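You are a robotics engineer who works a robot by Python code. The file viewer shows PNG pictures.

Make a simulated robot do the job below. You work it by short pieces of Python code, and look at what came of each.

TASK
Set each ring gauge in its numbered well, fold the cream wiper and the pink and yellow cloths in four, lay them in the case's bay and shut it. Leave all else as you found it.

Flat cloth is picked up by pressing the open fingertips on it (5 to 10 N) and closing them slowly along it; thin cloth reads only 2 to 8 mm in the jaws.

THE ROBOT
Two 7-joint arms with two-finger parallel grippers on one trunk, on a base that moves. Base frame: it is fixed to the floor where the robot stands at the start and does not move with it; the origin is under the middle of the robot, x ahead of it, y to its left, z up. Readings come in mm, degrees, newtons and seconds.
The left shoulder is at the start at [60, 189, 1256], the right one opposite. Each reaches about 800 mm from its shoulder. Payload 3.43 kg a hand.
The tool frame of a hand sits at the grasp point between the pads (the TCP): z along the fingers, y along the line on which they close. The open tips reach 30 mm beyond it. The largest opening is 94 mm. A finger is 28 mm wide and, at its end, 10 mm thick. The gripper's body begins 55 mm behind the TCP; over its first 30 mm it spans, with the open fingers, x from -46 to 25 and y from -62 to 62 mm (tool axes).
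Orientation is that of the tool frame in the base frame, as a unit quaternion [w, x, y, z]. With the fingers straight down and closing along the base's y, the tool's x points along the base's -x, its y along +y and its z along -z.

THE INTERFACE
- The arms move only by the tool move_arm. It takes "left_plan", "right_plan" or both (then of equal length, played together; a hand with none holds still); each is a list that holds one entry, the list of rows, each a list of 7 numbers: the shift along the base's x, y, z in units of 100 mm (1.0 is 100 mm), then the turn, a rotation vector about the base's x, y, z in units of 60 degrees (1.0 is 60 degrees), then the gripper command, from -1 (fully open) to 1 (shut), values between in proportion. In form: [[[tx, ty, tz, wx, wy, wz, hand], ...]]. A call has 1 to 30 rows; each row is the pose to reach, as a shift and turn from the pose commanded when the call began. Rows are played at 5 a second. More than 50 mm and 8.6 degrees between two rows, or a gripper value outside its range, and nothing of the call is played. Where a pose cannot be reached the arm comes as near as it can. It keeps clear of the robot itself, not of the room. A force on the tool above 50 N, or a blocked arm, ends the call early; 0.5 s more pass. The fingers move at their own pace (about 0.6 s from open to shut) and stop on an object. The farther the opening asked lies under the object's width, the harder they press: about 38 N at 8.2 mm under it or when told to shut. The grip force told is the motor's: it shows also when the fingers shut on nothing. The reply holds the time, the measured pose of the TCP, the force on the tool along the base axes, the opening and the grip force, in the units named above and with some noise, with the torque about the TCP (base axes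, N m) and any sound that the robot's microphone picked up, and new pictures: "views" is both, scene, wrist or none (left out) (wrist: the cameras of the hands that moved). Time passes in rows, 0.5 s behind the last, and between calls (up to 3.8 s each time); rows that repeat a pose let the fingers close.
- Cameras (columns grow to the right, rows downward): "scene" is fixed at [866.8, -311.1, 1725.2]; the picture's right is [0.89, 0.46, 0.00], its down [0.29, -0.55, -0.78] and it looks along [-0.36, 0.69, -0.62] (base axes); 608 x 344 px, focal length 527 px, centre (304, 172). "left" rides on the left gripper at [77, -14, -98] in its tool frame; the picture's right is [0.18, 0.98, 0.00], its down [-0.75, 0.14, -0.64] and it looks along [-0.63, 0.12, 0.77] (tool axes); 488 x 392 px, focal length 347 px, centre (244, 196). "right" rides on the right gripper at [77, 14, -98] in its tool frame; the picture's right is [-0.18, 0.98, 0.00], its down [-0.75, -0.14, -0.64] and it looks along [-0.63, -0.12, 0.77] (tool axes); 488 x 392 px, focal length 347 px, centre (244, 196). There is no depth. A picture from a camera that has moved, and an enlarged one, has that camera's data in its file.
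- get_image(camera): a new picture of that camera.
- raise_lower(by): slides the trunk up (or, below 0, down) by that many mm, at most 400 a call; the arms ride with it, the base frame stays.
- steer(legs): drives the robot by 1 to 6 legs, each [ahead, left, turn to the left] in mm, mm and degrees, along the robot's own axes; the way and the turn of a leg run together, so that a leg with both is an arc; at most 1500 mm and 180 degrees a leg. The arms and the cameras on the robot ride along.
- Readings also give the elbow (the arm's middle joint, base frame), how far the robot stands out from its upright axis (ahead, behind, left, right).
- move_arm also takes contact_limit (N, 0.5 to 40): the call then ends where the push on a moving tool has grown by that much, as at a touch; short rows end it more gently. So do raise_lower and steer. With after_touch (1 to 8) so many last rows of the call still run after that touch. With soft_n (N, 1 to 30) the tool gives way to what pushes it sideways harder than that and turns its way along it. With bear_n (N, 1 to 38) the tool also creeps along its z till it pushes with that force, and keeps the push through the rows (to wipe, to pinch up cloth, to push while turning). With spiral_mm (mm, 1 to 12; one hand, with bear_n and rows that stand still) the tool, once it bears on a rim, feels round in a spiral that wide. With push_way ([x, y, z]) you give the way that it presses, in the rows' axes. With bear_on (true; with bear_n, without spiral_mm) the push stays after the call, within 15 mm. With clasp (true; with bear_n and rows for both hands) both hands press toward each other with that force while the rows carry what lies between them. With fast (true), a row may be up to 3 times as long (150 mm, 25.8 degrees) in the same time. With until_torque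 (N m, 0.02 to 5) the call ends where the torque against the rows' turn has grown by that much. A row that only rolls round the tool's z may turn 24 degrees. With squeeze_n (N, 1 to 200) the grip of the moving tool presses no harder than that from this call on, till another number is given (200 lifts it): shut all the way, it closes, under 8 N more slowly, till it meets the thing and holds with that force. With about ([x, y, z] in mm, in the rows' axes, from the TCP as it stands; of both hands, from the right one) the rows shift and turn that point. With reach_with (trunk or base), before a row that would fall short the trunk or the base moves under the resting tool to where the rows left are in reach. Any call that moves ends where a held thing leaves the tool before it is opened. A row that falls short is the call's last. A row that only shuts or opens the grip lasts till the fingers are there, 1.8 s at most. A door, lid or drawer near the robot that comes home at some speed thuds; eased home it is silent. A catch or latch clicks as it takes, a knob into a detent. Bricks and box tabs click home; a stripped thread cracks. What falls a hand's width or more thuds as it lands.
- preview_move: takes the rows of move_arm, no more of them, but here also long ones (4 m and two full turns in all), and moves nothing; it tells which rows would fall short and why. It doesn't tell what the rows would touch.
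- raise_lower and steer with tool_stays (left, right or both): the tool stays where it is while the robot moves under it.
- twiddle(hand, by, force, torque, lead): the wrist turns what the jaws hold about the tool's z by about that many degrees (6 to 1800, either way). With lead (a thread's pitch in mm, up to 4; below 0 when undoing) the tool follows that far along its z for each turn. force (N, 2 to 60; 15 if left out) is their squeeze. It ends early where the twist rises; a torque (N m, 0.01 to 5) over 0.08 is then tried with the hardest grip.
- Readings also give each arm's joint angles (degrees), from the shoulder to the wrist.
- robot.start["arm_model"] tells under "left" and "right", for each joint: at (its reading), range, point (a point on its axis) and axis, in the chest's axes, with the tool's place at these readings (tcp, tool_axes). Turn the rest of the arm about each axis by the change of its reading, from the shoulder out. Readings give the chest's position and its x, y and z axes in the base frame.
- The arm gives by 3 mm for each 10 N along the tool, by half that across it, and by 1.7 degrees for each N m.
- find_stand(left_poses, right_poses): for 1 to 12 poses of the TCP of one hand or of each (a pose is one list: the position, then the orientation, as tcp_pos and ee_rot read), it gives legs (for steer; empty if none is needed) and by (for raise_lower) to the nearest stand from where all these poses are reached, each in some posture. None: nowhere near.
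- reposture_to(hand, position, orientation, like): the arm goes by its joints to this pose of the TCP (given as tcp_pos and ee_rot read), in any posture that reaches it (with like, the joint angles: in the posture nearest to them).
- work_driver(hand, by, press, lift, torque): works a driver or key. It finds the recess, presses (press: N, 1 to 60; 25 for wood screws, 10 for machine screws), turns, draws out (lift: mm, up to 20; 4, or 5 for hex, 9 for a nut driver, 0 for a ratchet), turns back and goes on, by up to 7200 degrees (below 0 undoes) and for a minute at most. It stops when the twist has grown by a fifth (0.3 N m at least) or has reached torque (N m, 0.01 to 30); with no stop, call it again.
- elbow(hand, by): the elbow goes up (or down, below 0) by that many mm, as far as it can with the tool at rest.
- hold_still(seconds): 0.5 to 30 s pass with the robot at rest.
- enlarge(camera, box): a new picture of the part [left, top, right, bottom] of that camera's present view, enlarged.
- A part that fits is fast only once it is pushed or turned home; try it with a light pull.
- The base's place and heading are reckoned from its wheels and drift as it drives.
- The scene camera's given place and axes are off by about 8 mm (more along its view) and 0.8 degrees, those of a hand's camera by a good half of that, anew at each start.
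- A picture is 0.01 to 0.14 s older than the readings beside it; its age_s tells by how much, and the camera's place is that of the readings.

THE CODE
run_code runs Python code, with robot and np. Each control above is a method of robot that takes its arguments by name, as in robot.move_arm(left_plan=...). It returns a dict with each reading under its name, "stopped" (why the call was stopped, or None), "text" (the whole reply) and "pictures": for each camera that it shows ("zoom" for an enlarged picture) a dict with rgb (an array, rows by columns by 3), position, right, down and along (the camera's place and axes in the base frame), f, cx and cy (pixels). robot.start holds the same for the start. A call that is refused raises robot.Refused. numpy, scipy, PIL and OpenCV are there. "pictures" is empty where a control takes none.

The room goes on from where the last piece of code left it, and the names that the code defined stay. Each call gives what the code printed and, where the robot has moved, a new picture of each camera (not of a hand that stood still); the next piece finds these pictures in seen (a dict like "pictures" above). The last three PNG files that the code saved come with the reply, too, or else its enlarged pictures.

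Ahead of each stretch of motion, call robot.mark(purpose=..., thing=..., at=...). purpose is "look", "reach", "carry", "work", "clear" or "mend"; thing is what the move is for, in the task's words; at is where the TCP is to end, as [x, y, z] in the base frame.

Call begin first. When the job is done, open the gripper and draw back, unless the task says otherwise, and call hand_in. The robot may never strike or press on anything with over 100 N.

Request:
begin()

```text
The code runs in /workdir/runs/start0.
clock: 0.0
left_tcp_pos: [262.9, 320.4, 1220.0]
left_ee_rot: [0.001, -0.004, 1.0, 0.001]
left_ft_force: [0.0, 0.0, 0.0]
left_wrist_torque: [0.0, 0.0, 0.0]
left_gripper_width: 93.9
left_grasp_force: 0.1
left_joint angles: [32.8, -9.7, 10.5, 128.9, 0.0, 50.2, -32.3]
left_elbow: [68.0, 194.0, 1570.9]
right_tcp_pos: [285.0, 37.9, 1238.1]
right_ee_rot: [0.001, 0.001, 1.0, 0.002]
right_ft_force: [0.0, 0.0, 0.0]
right_wrist_torque: [0.0, 0.0, 0.0]
right_gripper_width: 93.9
right_grasp_force: 0.1
right_joint angles: [-45.1, 8.0, -1.7, 118.0, 0.1, 55.4, 45.2]
right_elbow: [112.1, -136.2, 1568.1]
trunk travel left (down, up): [-828.0, 162.0]
robot x, y, heading: [1.8, -0.9, 0.0]
stands out: [340.0, 230.0, 380.0, 280.0]
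chest position: [0.4, 1.2, 1256.2]
chest axes: [[1.0, 0.0, -0.0004], [0.0, 1.0, -0.0008], [0.0004, 0.0008, 1.0]]
at 0 s; pictures: scene, right, left
```

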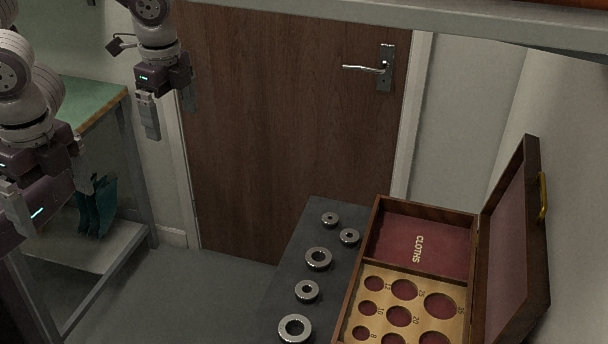

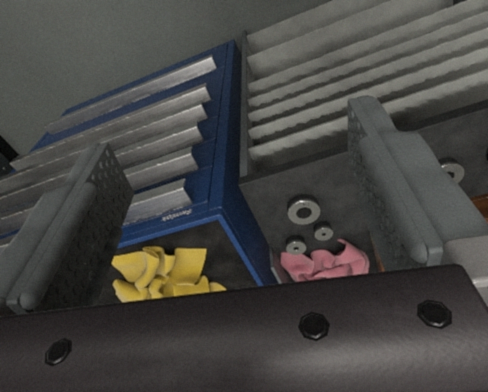

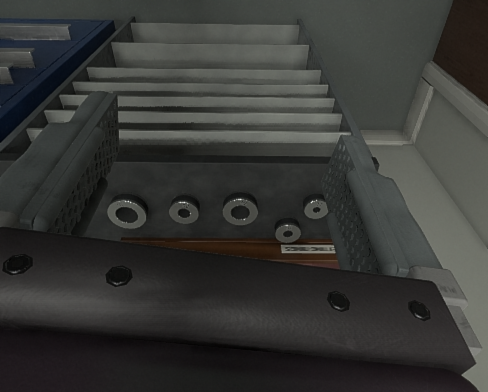

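```python
import json
for k,v in robot.start.items():
    if k not in('pictures','text'): print(k, v)
for c,p in robot.start['pictures'].items():
    print(c,{k:(v if k!='rgb' else v.shape) for k,v in p.items()})
r=robot.enlarge(camera='scene',box=[270,120,570,344])
print(r.keys())
```

```text
stopped None
clock 0.0
left_tcp_pos [262.9, 320.4, 1220.0]
left_ee_rot [0.001, -0.004, 1.0, 0.001]
left_ft_force [0.0, 0.0, 0.0]
left_wrist_torque [0.0, 0.0, 0.0]
left_gripper_width 93.9
left_grasp_force 0.1
left_joint angles [32.8, -9.7, 10.5, 128.9, 0.0, 50.2, -32.3]
left_elbow [68.0, 194.0, 1570.9]
right_tcp_pos [285.0, 37.9, 1238.1]
right_ee_rot [0.001, 0.001, 1.0, 0.002]
right_ft_force [0.0, 0.0, 0.0]
right_wrist_torque [0.0, 0.0, 0.0]
right_gripper_width 93.9
right_grasp_force 0.1
right_joint angles [-45.1, 8.0, -1.7, 118.0, 0.1, 55.4, 45.2]
right_elbow [112.1, -136.2, 1568.1]
trunk travel left (down, up) [-828.0, 162.0]
robot x, y, heading [1.8, -0.9, 0.0]
stands out [340.0, 230.0, 380.0, 280.0]
chest position [0.4, 1.2, 1256.2]
chest axes [[1.0, 0.0, -0.0004], [0.0, 1.0, -0.0008], [0.0004, 0.0008, 1.0]]
arm_model {'left': {'at': [32.82, -9.73, 10.45, 128.9, -0.05, 50.23, -32.26], 'range': [[-129.0, 129.0], [-18.0, 155.0], [-26.0, 95.0], [2.0, 147.0], [-164.0, 164.0], [-115.0, 55.0], [-172.0, 172.0]], 'point': [[59.5, 187.9, -99.4], [59.5, 187.9, 0.6], [36.9, 173.2, 157.0], [67.6, 192.9, 315.4], [142.3, 241.1, 287.0], [261.4, 318.0, 169.8], [261.5, 318.2, 99.8]], 'axis': [[-0.0004, -0.0008, 1.0], [-0.5421, 0.8403, 0.0004], [-0.5421, 0.8403, 0.0004], [-0.5421, 0.8403, 0.0004], [-0.6476, -0.418, 0.6371], [-0.5416, 0.8406, 0.0011], [-0.0023, -0.0027, 1.0]], 'slides': [False, False, False, False, False, False, False], 'tcp': [261.8, 318.5, -35.2], 'tool_axes': [[-1.0, -0.0093,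 -0.0023], [-0.0093, 1.0, 0.0027], [0.0023, 0.0027, -1.0]]}, 'right': {'at': [-45.12, 8.04, -1.68, 117.95, 0.14, 55.39, 45.19], 'range': [[-129.0, 129.0], [-18.0, 155.0], [-26.0, 95.0], [2.0, 147.0], [-164.0, 164.0], [-115.0, 55.0], [-172.0, 172.0]], 'point': [[59.5, -189.7, -99.7], [59.5, -189.8, 0.3], [75.1, -174.2, 157.5], [111.8, -137.4, 311.5], [176.0, -72.9, 291.4], [283.2, 34.8, 187.8], [283.4, 35.2, 117.8]], 'axis': [[0.0004, 0.0008, -1.0], [-0.7086, 0.7056, 0.0003], [-0.7086, 0.7056, 0.0003], [-0.7086, 0.7056, 0.0003], [0.583, 0.5857, -0.5631], [-0.7076, 0.7066, 0.0023], [0.0025, 0.0058, -1.0]], 'slides': [False, False, False, False, False, False, False], 'tcp': [283.8, 36.0, -17.2], 'tool_axes': [[-1.0, 0.0025, -0.0025], [0.0025, 1.0, 0.0058], [0.0025, 0.0058, -1.0]]}}
scene {'position': array([ 866.8, -311.1, 1725.2]), 'right': array([0.886 , 0.4636, 0.    ]), 'down': array([ 0.288 , -0.5503, -0.7837]), 'along': array([-0.3634,  0.6944, -0.6211]), 'f': 526.9, 'cx': 304.0, 'cy': 172.0, 'age_s': 0.023, 'rgb': (344, 608, 3)}
right {'position': array([ 208. ,   51.3, 1336.3]), 'right': array([0.187 , 0.9823, 0.0055]), 'down': array([ 0.7523, -0.1468,  0.6422]), 'along': array([ 0.6317, -0.116 , -0.7665]), 'f': 347.3, 'cx': 244.0, 'cy': 196.0, 'age_s': 0.028, 'rgb': (392, 488, 3)}
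left {'position': array([ 186.1,  305.1, 1317.7]), 'right': array([-0.1928,  0.9813,  0.0021]), 'down': array([0.7515, 0.1463, 0.6434]), 'along': array([ 0.631 ,  0.1256, -0.7655]), 'f': 347.3, 'cx': 244.0, 'cy': 196.0, 'age_s': 0.024, 'rgb': (392, 488, 3)}
dict_keys(['stopped', 'text', '1.54 times; it has an f, cx and cy of its own', 'pictures'])
at 0 s; pictures: 002_zoom.png
```

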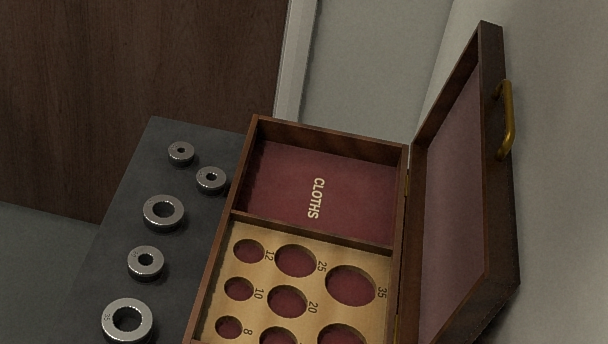

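```python
from PIL import Image
import cv2
from scipy.spatial.transform import Rotation as Rot
np.set_printoptions(precision=1,suppress=True,linewidth=150)
def ray(p,u,v):
    d=p['along']+p['right']*(u-p['cx'])/p['f']+p['down']*(v-p['cy'])/p['f']
    return np.array(p['position'],float),d/np.linalg.norm(d)
def onz(p,u,v,z):
    o,d=ray(p,u,v); return o+d*(z-o[2])/d[2]
def proj(p,X):
    d=np.array(X,float)-p['position']; zz=d@p['along']
    return np.array([p['cx']+p['f']*(d@p['right'])/zz,p['cy']+p['f']*(d@p['down'])/zz])
def tri(*obs):
    A=np.zeros((3,3));b=np.zeros(3);R=[]
    for p,u,v in obs:
        o,d=ray(p,u,v);M=np.eye(3)-np.outer(d,d);A+=M;b+=M@o;R.append((o,M))
    X=np.linalg.solve(A,b)
    return X,[round(float(np.linalg.norm(M@(X-o))),1) for o,M in R]
def save(p,name,scale=1,flip=False):
    im=p['rgb'] if isinstance(p,dict) else p
    if flip: im=im[::-1,::-1]
    im=Image.fromarray(np.ascontiguousarray(im))
    if scale!=1: im=im.resize((int(im.width*scale),int(im.height*scale)),Image.LANCZOS)
    im.save(name)
def zoom(cam,box):
    return robot.enlarge(camera=cam,box=list(box))['pictures']['zoom']
S0=robot.start['pictures']
zl=zoom('left',[90,150,360,290])
zr=zoom('right',[90,170,390,310])
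zs=zoom('scene',[260,190,400,344])
for z in (zl,zr,zs): print({k:(v if k!='rgb' else v.shape) for k,v in z.items()})
for l,s in [((127,210),(295,327)),((184,208),(307,290)),((240,208),(318,257)),((287,230),(349,236)),((316,207),(330,218))]:
    print(tri((S0['left'],*l),(S0['scene'],*s)))
```

```text
{'position': array([ 186.1,  305.1, 1317.7]), 'right': array([-0.2,  1. ,  0. ]), 'down': array([0.8, 0.1, 0.6]), 'along': array([ 0.6,  0.1, -0.8]), 'f': 627.8, 'cx': 278.3, 'cy': 152.6, 'age_s': 0.024, 'rgb': (392, 488, 3)}
{'position': array([ 208. ,   51.3, 1336.3]), 'right': array([0.2, 1. , 0. ]), 'down': array([ 0.8, -0.1,  0.6]), 'along': array([ 0.6, -0.1, -0.8]), 'f': 565.0, 'cx': 250.5, 'cy': 124.4, 'age_s': 0.028, 'rgb': (392, 488, 3)}
{'position': array([ 866.8, -311.1, 1725.2]), 'right': array([0.9, 0.5, 0. ]), 'down': array([ 0.3, -0.6, -0.8]), 'along': array([-0.4,  0.7, -0.6]), 'f': 1176.9, 'cx': 245.9, 'cy': -40.2, 'age_s': 0.023, 'rgb': (344, 608, 3)}
(array([585.9, 193.7, 908.6]), [1.9, 1.9])
(array([565.6, 281.5, 906.4]), [2.7, 2.7])
(array([546.8, 368.2, 908. ]), [3.2, 3.2])
(array([579.2, 453.8, 908.9]), [3.6, 3.6])
(array([519.2, 483.8, 910.9]), [3.5, 3.5])
at 0 s; pictures: 003_zoom.png, 004_zoom.png, 005_zoom.png
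```

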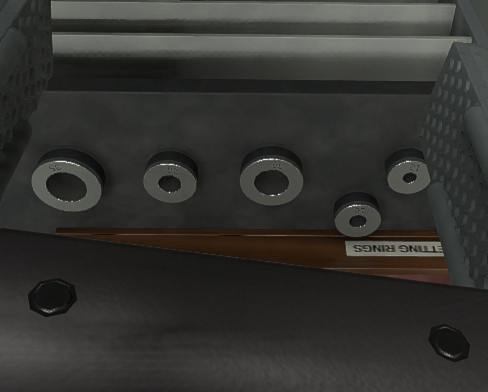

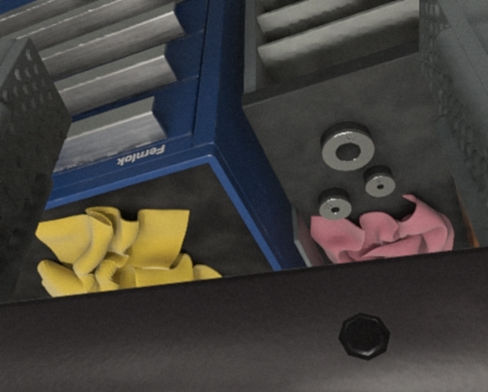

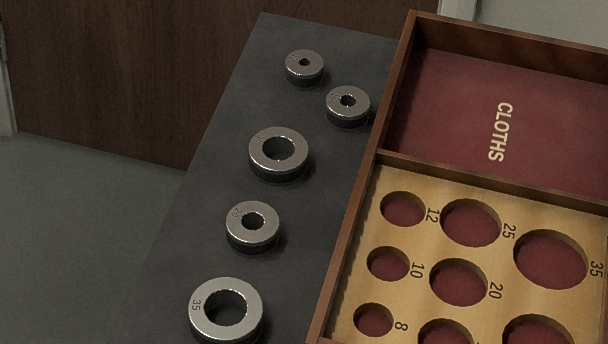

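```python
a=zoom('scene',[295,205,375,275]); b=zoom('scene',[270,272,350,344]); c=zoom('scene',[330,260,480,344])
```

```text
at 0 s; pictures: 006_zoom.png, 007_zoom.png, 008_zoom.png
```

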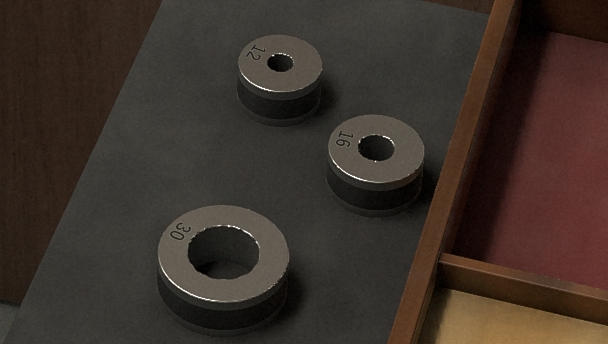

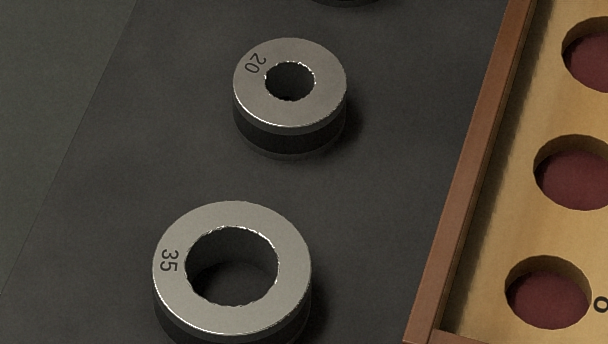

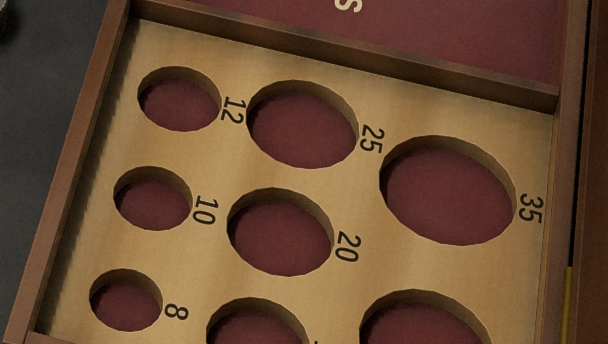

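```python
a=zoom('left',[100,180,210,240]); b=zoom('left',[215,180,335,255]); c=zoom('right',[275,185,375,275])
save(a,'a.png',1.5,True);save(b,'b.png',1.5,True);save(c,'c.png',1.5,True)
```

```text
at 0 s; pictures: a.png, b.png, c.png
```

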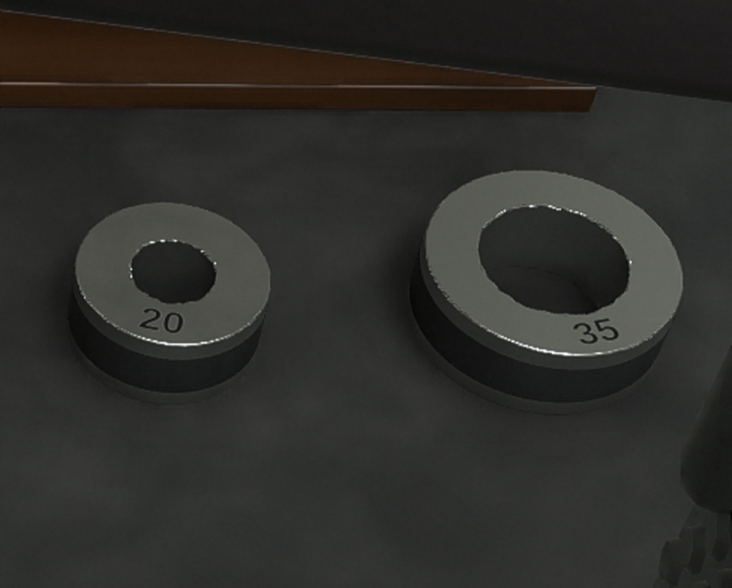

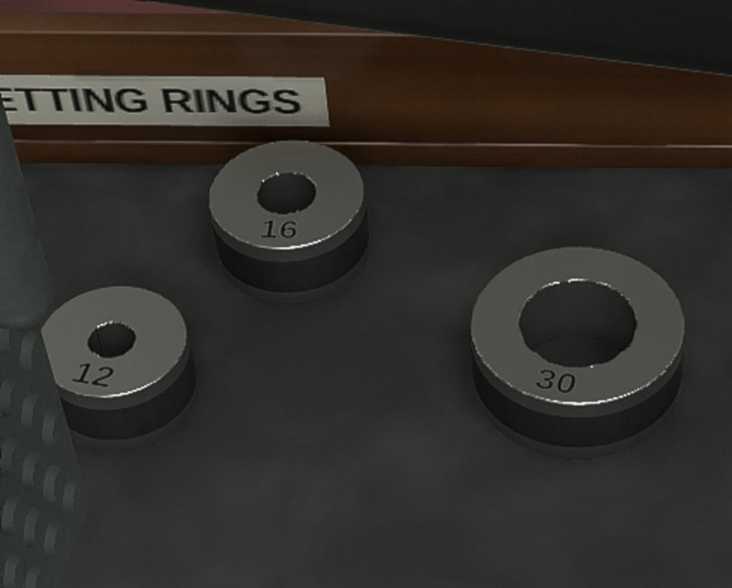

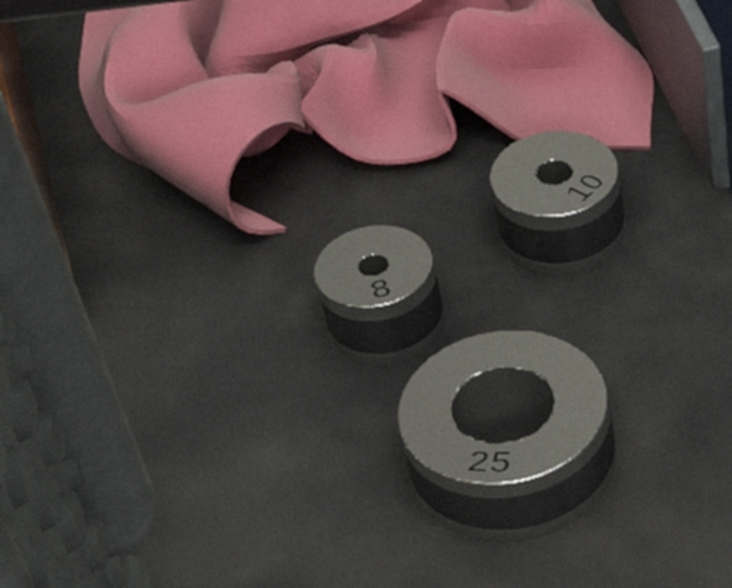

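```python
from scipy.spatial.transform import Slerp
R0=Rot.from_quat([0,1,0,0])
def ori(yaw=0,tilt=0,roll=0):
    return Rot.from_euler('z',yaw,degrees=True)*Rot.from_euler('y',-tilt,degrees=True)*Rot.from_euler('x',roll,degrees=True)*R0
def q2R(q): return Rot.from_quat([q[1],q[2],q[3],q[0]])
def R2q(R): q=R.as_quat(); return [float(q[3]),float(q[0]),float(q[1]),float(q[2])]
def gcmd(w): return float(np.clip(1-2*w/94.0,-1,1))
CMD={h:dict(p=np.array(robot.start[h+'_tcp_pos'],float),R=q2R(robot.start[h+'_ee_rot']),w=94.0) for h in('left','right')}
LAST=dict(robot.start)
def sync(r,hands=('left','right')):
    for h in hands:
        if h+'_tcp_pos' in r:
            CMD[h]['p']=np.array(r[h+'_tcp_pos'],float);CMD[h]['R']=q2R(r[h+'_ee_rot'])
def show(r,hands=('left','right')):
    print('t',r.get('clock'),'stopped:',r['stopped'])
    for h in hands:
        if h+'_tcp_pos' in r:
            print(' ',h,r[h+'_tcp_pos'],r[h+'_ee_rot'],'F',r[h+'_ft_force'],'w',r[h+'_gripper_width'],'g',r[h+'_grasp_force'],'J',r.get(h+'_joint angles'),'E',r.get(h+'_elbow'))
    known=('clock','left_','right_','trunk travel','robot x','stands out','chest ')
    for l in r['text'].split('\n'):
        if l.strip() and not l.startswith(known): print('  >',l)
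def dense(h,wps,vmax,wmax,blend):
    """wps: list of (pos,R,width) (None = keep). returns s (cost in rows), P, Rs, W"""
    P=[CMD[h]['p']];Rs=[CMD[h]['R']];W=[CMD[h]['w']]
    for wp in wps:
        p,R,w=wp[:3]
        P.append(P[-1] if p is None else np.array(p,float));Rs.append(Rs[-1] if R is None else R);W.append(W[-1] if w is None else w)
    s=[0]
    for i in range(1,len(P)):
        v=wps[i-1][3] if len(wps[i-1])>3 else vmax
        s.append(s[-1]+max(np.linalg.norm(P[i]-P[i-1])/v,np.degrees((Rs[i]*Rs[i-1].inv()).magnitude())/wmax,0.5))
    return np.array(s),np.array(P),Rot.concatenate(Rs),np.array(W,float)
def sample(d,n,blend):
    s,P,Rs,W=d; T=s[-1]
    # ease in/out: trapezoid
    u=np.arange(1,n+1)/n; a=min(0.5,1.5/n)
    vv=1/(1-a)
    e=np.where(u<a,vv*u*u/(2*a),np.where(u>1-a,1-vv*(1-u)**2/(2*a),vv*(u-a/2)))
    t=np.clip(e*T,0,T); out=[]; sl=Slerp(s,Rs)
    for x in t:
        b=min(blend,x,T-x); xs=np.linspace(x-b,x+b,9)
        p=np.array([np.interp(xs,s,P[:,k]).mean() for k in range(3)])
        out.append((p,sl(x),float(np.interp(x,s,W))))
    return out
def torows(h,poses):
    return [[*map(float,(p-CMD[h]['p'])/100),*map(float,np.degrees((R*CMD[h]['R'].inv()).as_rotvec())/60),gcmd(w)] for p,R,w in poses]
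def play(poses,views='none',quiet=False,**kw):
    global LAST
    n=len(next(iter(poses.values())))
    k=int(np.ceil(n/30)); cuts=np.linspace(0,n,k+1).astype(int)
    for a,b in zip(cuts[:-1],cuts[1:]):
        args={h+'_plan':[torows(h,ps[a:b])] for h,ps in poses.items()}
        r=robot.move_arm(**args,views=(views if b==n else 'none'),**kw); LAST.update(r)
        for h,ps in poses.items():
            CMD[h].update(p=ps[b-1][0].copy(),R=ps[b-1][1],w=ps[b-1][2])
        if r['stopped'] or any(k_ in kw for k_ in('bear_n','soft_n','spiral_mm')): sync(r,poses.keys())
        if r['stopped']: break
    for h in poses:
        e=np.linalg.norm(np.array(r[h+'_tcp_pos'])-CMD[h]['p'])
        if e>4: print('!! ',h,'off by',round(e,1))
    if not quiet: show(r,poses.keys())
    return r
def plan(left=None,right=None,vmax=42,wmax=7.5,blend=0.8,hold=0):
    D={h:dense(h,w,vmax,wmax,blend) for h,w in(('left',left),('right',right)) if w}
    T=max(d[0][-1] for d in D.values()); n=int(np.ceil(T+1.5)) if T>1.5 else max(1,int(np.ceil(2*T)))
    poses={h:sample(d,n,blend) for h,d in D.items()}
    for h in poses: poses[h]+= [poses[h][-1]]*hold
    return poses
def go(left=None,right=None,vmax=42,wmax=7.5,blend=0.8,hold=0,**kw):
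    return play(plan(left,right,vmax,wmax,blend,hold),**kw)
def prev(left=None,right=None):
    args={}
    for h,w in(('left',left),('right',right)):
        if w:
            ps=[];p,R=CMD[h]['p'],CMD[h]['R']
            for wp in w:
                p=p if wp[0] is None else np.array(wp[0],float);R=R if wp[1] is None else wp[1];ps.append((p,R,CMD[h]['w']))
            args[h+'_plan']=[torows(h,ps)]
    r=robot.preview_move(**args);print(r['text']);return r
def pic(c): return robot.get_image(camera=c)['pictures'][c]
for u,v in [(310,196),(262,300),(380,196),(478,214),(336,342),(527,133),(551,305),(543,172),(543,220)]:
    print((u,v),onz(S0['scene'],u,v,887),onz(S0['scene'],u,v,950))
Lw=[([450,300,1180],ori(11,0),None)];Rw=[([400,-150,1260],ori(0,12),None)]
prev(Lw,Rw)
```

```text
(310, 196) [432.6 549.8 887. ] [465.3 485.1 950. ]
(262, 300) [490.8 229.9 887. ] [519.  189.2 950. ]
(380, 196) [582.9 628.4 887. ] [604.2 557.8 950. ]
(478, 214) [808.1 674.3 887. ] [812.5 600.3 950. ]
(336, 342) [659.  211.6 887. ] [674.6 172.3 950. ]
(527, 133) [ 852.3 1075.3  887. ] [853.4 971.1 950. ]
(551, 305) [994.4 479.9 887. ] [984.8 420.5 950. ]
(543, 172) [918.7 909.8 887. ] [914.8 818.  950. ]
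(543, 220) [945.1 723.3 887. ] [939.3 645.5 950. ]
every row is in reach
at 0 s; pictures: scene
```

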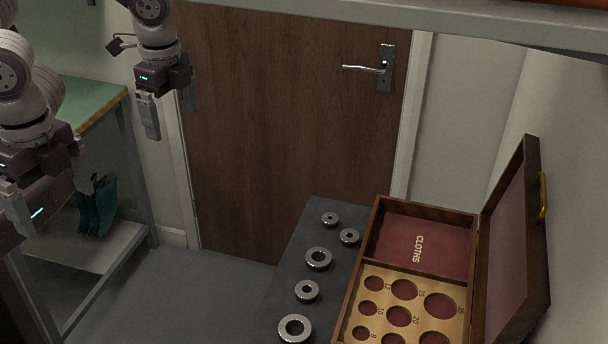

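```python
robot.mark(purpose='look',thing='cloths, cream wiper and ring gauges',at=[400,-150,1260])
r=go(Lw,Rw,views='wrist')
L1=r['pictures']['left'];R1=r['pictures']['right']
save(L1,'a.png',2,True);save(R1,'b.png',2,True)
```

```text
t 2.6 stopped: None
  left [449.9, 299.9, 1180.4] [0.001, -0.097, 0.995, 0.002] F [-0.1, 0.0, 0.1] w 93.9 g 0.2 J [15.8, 21.1, 9.3, 97.1, -0.3, 52.3, -4.4] E [221.1, 234.1, 1524.1]
  right [399.5, -150.4, 1260.4] [0.103, 0.002, 0.995, 0.001] F [0.0, 0.0, 0.0] w 93.9 g 0.0 J [-7.3, 3.1, -1.1, 119.1, -1.9, 47.0, 8.7] E [109.0, -183.0, 1572.1]
  > left joints allow a turn about the tool's z of: [160.0, -170.0]
  > right joints allow a turn about the tool's z of: [160.0, -180.0]
at 3 s; pictures: scene, right, left, a.png, b.png
```

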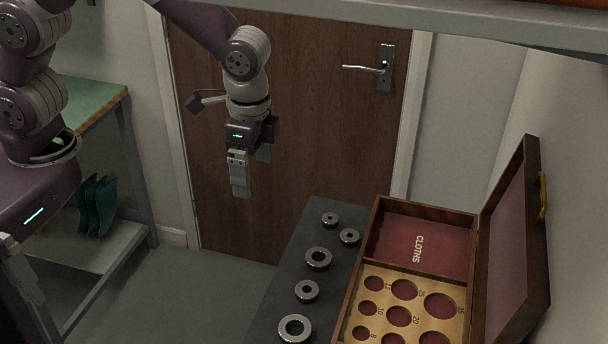

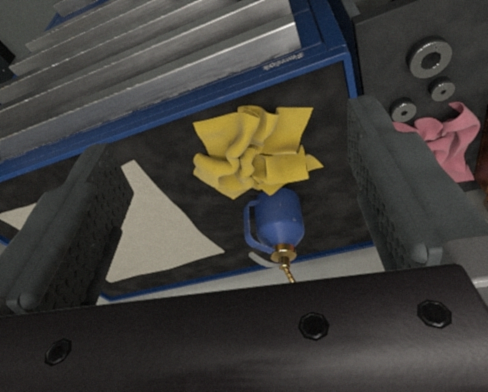

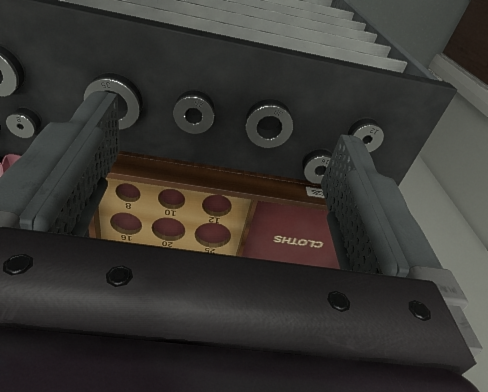

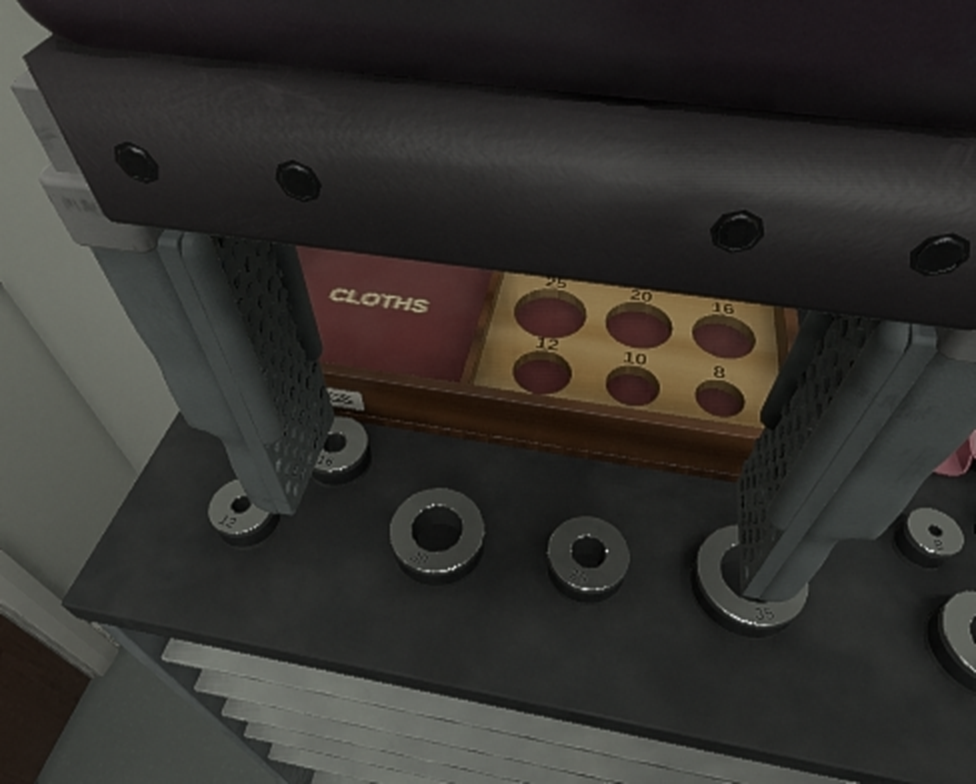

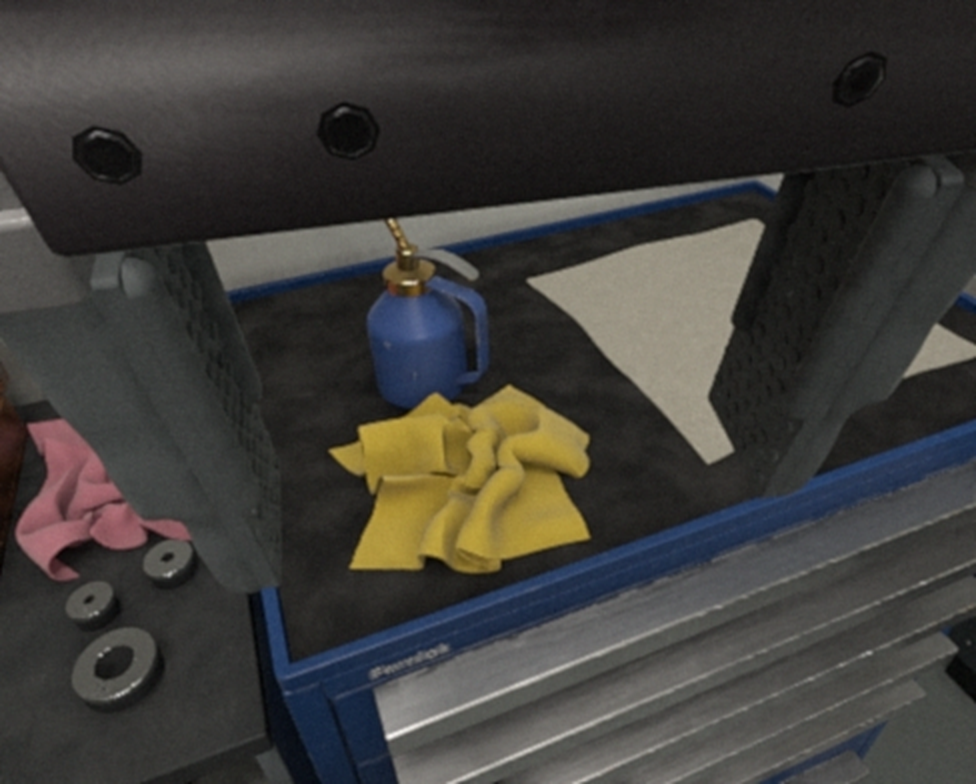

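```python
zr1=zoom('right',[170,30,380,200]); zr2=zoom('right',[360,20,488,200]); zr3=zoom('right',[190,150,390,310])
save(zr,'a.png',2);save(zr1,'b.png',2);save(zr2,'c.png',2)
zl1=zoom('left',[90,150,260,270]);zl2=zoom('left',[220,150,360,270]);zl3=zoom('left',[150,70,330,200]);zl4=zoom('left',[270,70,470,230]);zl5=zoom('left',[0,20,180,200])
```

```text
at 3 s; pictures: a.png, b.png, c.png
```

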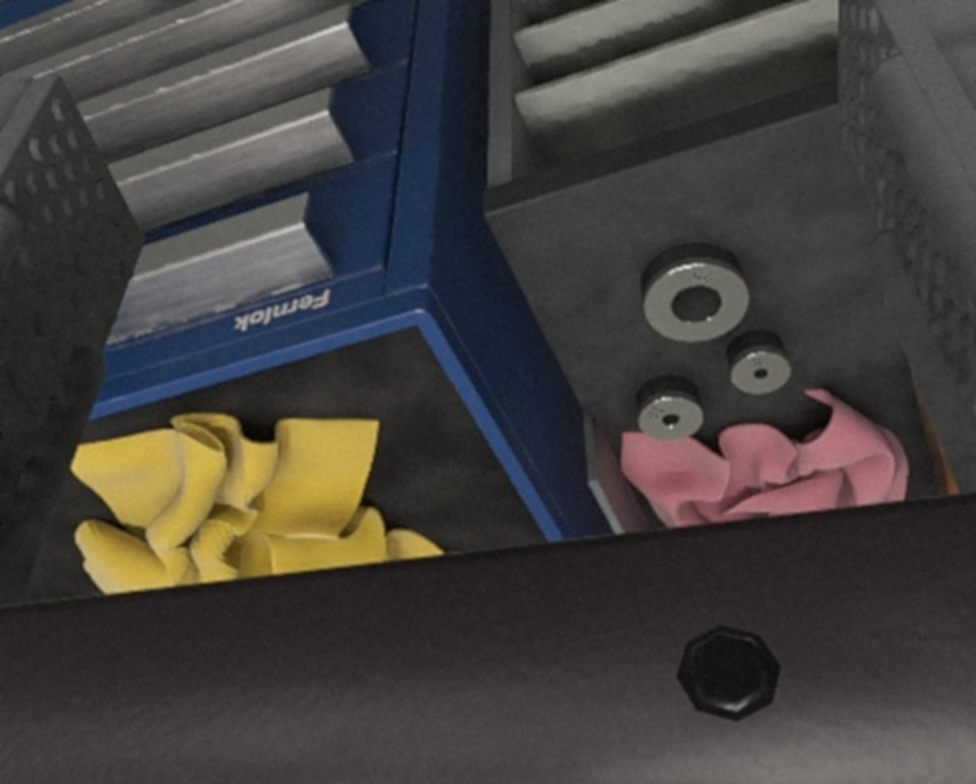

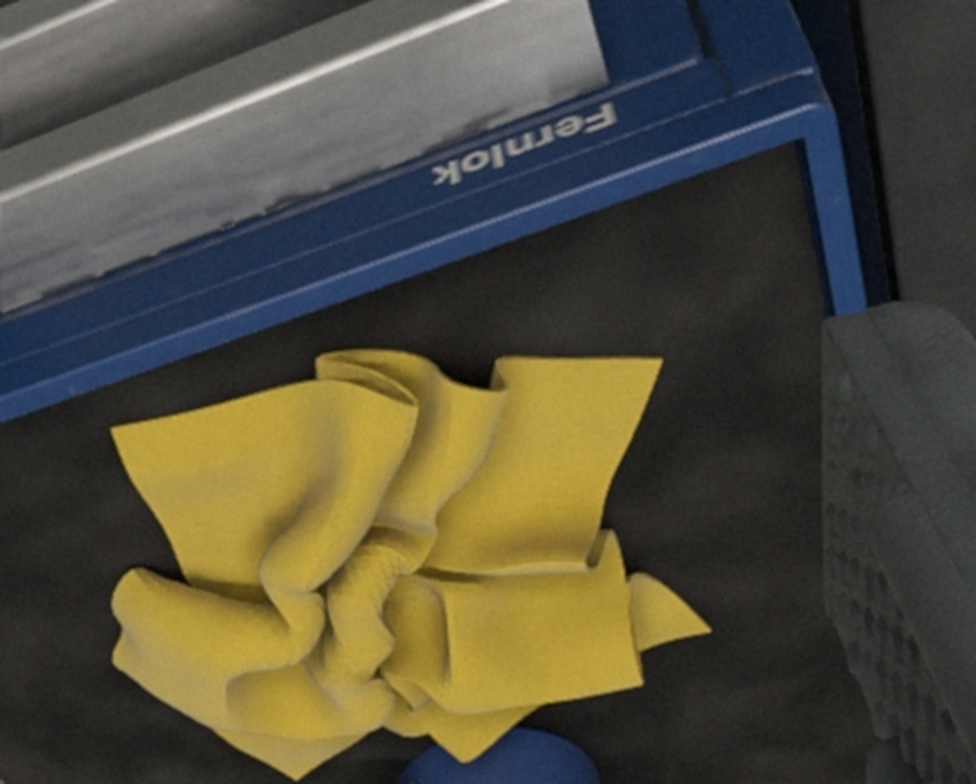

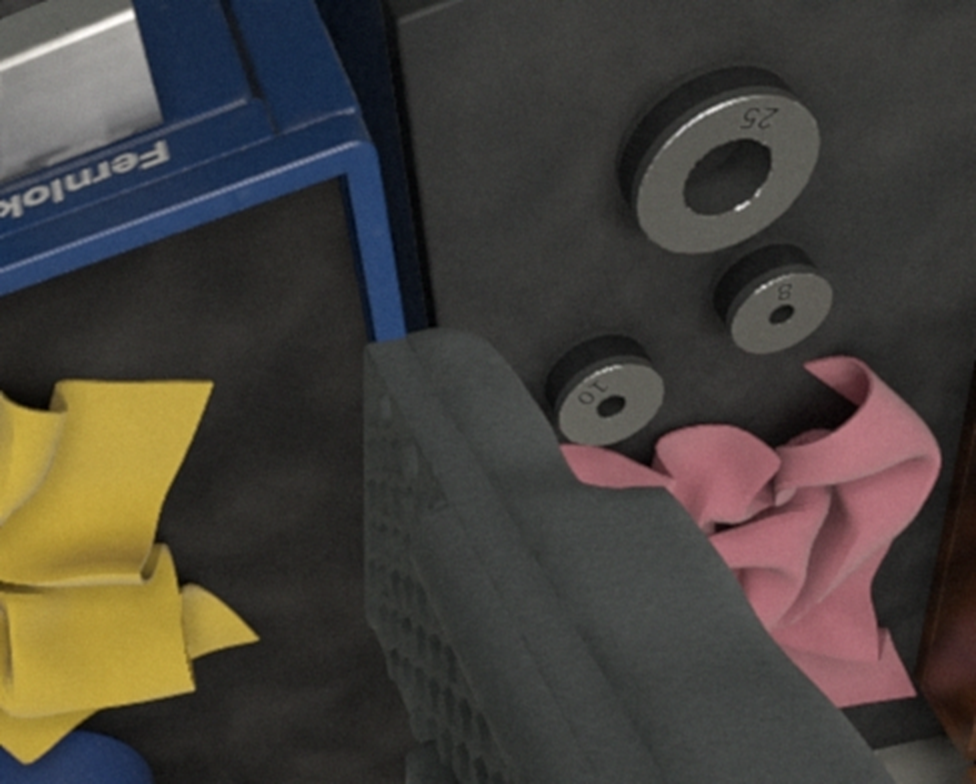

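```python
def H(p,u,v): return (p,u/2,v/2)
for n,o in dict(blue_inner=[H(zr,417,324),H(zr1,803,138)],ycorner1=[H(zr,378,420),H(zr1,662,359)],ycorner2=[H(zr,76,445),H(zr1,111,427)],ycorner3=[H(zr,444,552),H(zr1,711,631)],
   r25=[H(zr,696,303),H(zr2,728,178)],r8=[H(zr,760,373),H(zr2,782,314)],r10=[H(zr,670,419),H(zr2,611,405)],pinktip=[H(zr,805,392),H(zr2,804,366)],grey=[H(zr,485,215),H(zr2,398,22)]).items():
    print(n,tri(*o))
def topmap(p,z,x0,x1,y0,y1,s=1.0,grid=50):
    xs=np.arange(x1,x0,-1/s);ys=np.arange(y1,y0,-1/s)
    X,Y=np.meshgrid(xs,ys,indexing='ij');D=np.stack([X,Y,np.full_like(X,z)],-1)-p['position']
    zz=D@p['along'];u=p['cx']+p['f']*(D@p['right'])/zz-0.5;v=p['cy']+p['f']*(D@p['down'])/zz-0.5
    u[zz<=0]=-10
    im=cv2.remap(np.ascontiguousarray(p['rgb']),u.astype('f4'),v.astype('f4'),cv2.INTER_CUBIC)
    if grid:
        ov=im.copy()
        for x in np.arange(np.ceil(x0/grid)*grid,x1,grid):
            r_=int((x1-x)*s);cv2.line(ov,(0,r_),(im.shape[1],r_),(0,255,255),1);cv2.putText(im,str(int(x)),(2,r_-2),0,0.4,(0,255,255),1);cv2.putText(ov,str(int(x)),(2,r_-2),0,0.4,(0,255,255),1)
        for y in np.arange(np.ceil(y0/grid)*grid,y1,grid):
            c_=int((y1-y)*s);cv2.line(ov,(c_,0),(c_,im.shape[0]),(0,255,255),1);cv2.putText(im,str(int(y)),(c_+2,12),0,0.4,(0,255,255),1);cv2.putText(ov,str(int(y)),(c_+2,12),0,0.4,(0,255,255),1)
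        im=cv2.addWeighted(im,0.75,ov,0.25,0)
    return im
save(zl1,'a.png',2);save(zl2,'b.png',2);save(zl3,'c.png',2)
```

```text
blue_inner (array([541.4, -48.5, 973.6]), [0.9, 0.9])
ycorner1 (array([608.4, -84.5, 965.7]), [0.7, 0.7])
ycorner2 (array([ 613.3, -250.5,  948.4]), [2.5, 2.5])
ycorner3 (array([716.1, -74. , 972.6]), [2.4, 2.4])
r25 (array([596.2,  76.8, 927.9]), [0.7, 0.7])
r8 (array([650.8, 105.5, 929.1]), [0.8, 0.8])
r10 (array([678.3,  56.4, 928.2]), [0.9, 0.9])
pinktip (array([694.6, 132.2, 907. ]), [1.1, 1.1])
grey (array([541. , -18.3, 903.2]), [1.1, 1.1])
at 3 s; pictures: a.png, b.png, c.png
```

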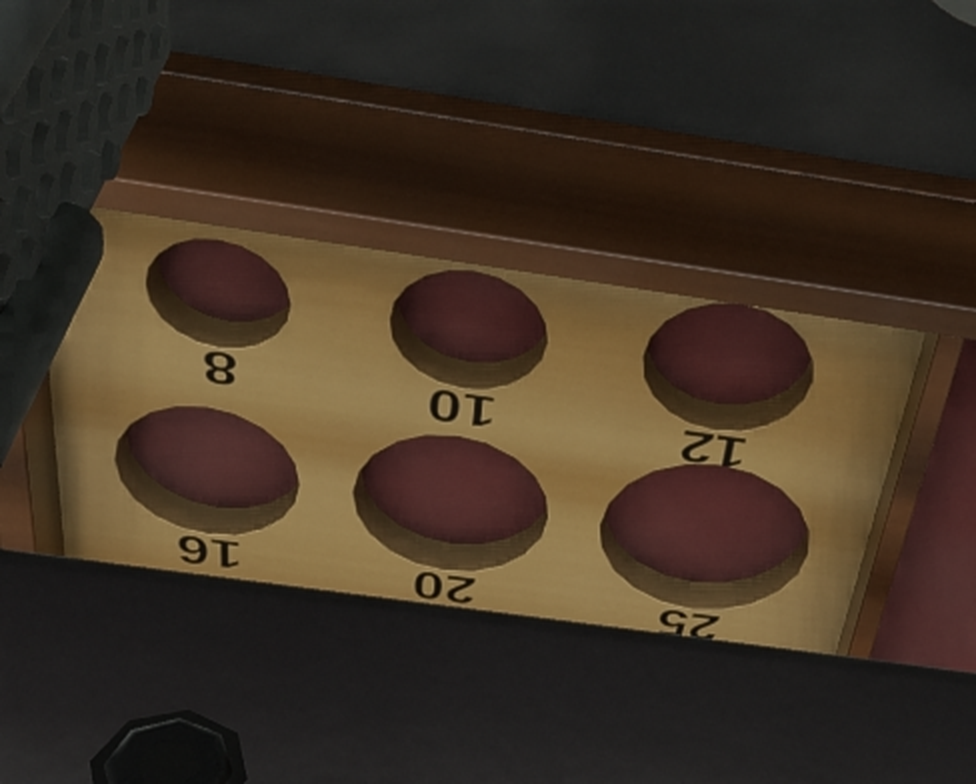

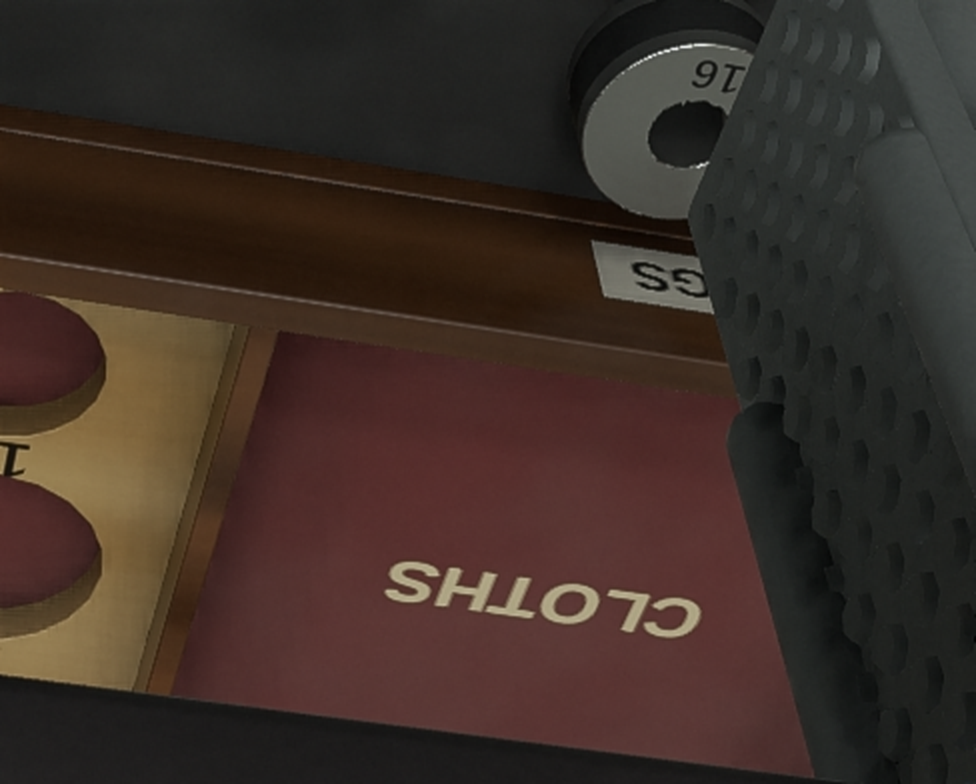

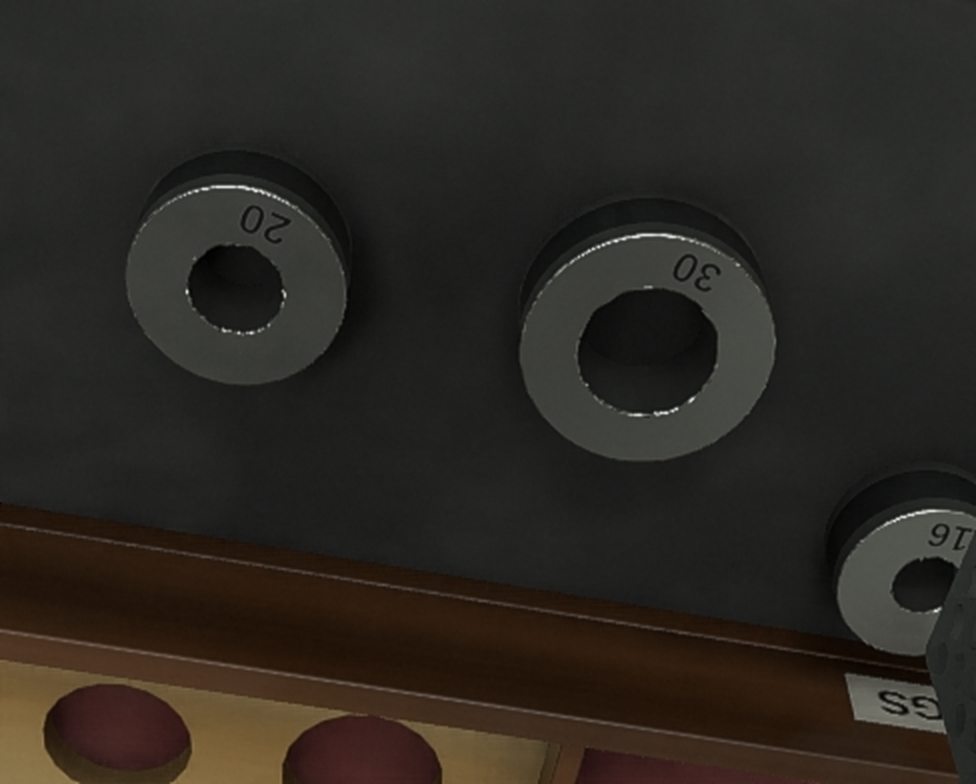

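```python
from scipy.optimize import least_squares
from scipy.ndimage import map_coordinates, gaussian_filter
def projN(p,X):
    D=np.asarray(X,float)-p['position'];zz=D@p['along']
    return np.stack([p['cx']+p['f']*(D@p['right'])/zz,p['cy']+p['f']*(D@p['down'])/zz],-1)
def fitcirc(p,c,r,z,srch=4,arc=None,sign=0,it=3,draw=None,fixr=False):
    g=gaussian_filter(p['rgb'].astype(float),(0.8,0.8,0)); c=np.array(c[:2],float)
    th=np.radians(np.arange(0,360,4) if arc is None else np.arange(arc[0],arc[1],3))
    for k in range(it):
        ds=np.arange(-srch,srch+.01,0.1)
        pts=np.stack([c[0]+np.outer(np.cos(th),r+ds),c[1]+np.outer(np.sin(th),r+ds),np.full((len(th),len(ds)),z)],-1)
        uv=projN(p,pts)-0.5
        V=np.stack([map_coordinates(g[...,ch],[uv[...,1],uv[...,0]],order=1,mode='nearest') for ch in range(3)],-1)
        V=np.minimum(V,190)
        G=np.gradient(V,axis=1)
        M=np.linalg.norm(G,axis=-1) if sign==0 else sign*G.sum(-1)
        j=M.argmax(1);E=pts[np.arange(len(th)),j,:2]
        ins=(uv[np.arange(len(th)),j]>2).all(1)&(uv[np.arange(len(th)),j]<np.array(g.shape[1::-1])-3).all(1)
        E=E[ins]
        s=least_squares(lambda q:np.linalg.norm(E-q[:2],axis=1)-(r if fixr else q[2]),[*c,r],loss='cauchy',f_scale=0.3)
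        c=s.x[:2];r=r if fixr else s.x[2];srch=max(1.5,srch*0.6)
    res=np.abs(s.fun)
    if draw is not None:
        for e in projN(p,np.c_[E,np.full(len(E),z)]): cv2.circle(draw,tuple(int(x) for x in e),1,(0,255,0),-1)
    return np.array([*c,z]),r,float((res<0.5).mean())
RD={8:32,10:34,12:38,16:42,20:46,25:54,30:58,35:66}
np.set_printoptions(precision=1)
save(topmap(L1,920,480,800,40,560,1.8),'a.png');save(topmap(S0['scene'],920,480,900,150,620,1.8),'b.png');save(topmap(R1,965,480,1050,-750,0,1.3),'c.png')
```

```text
at 3 s; pictures: a.png, b.png, c.png
```

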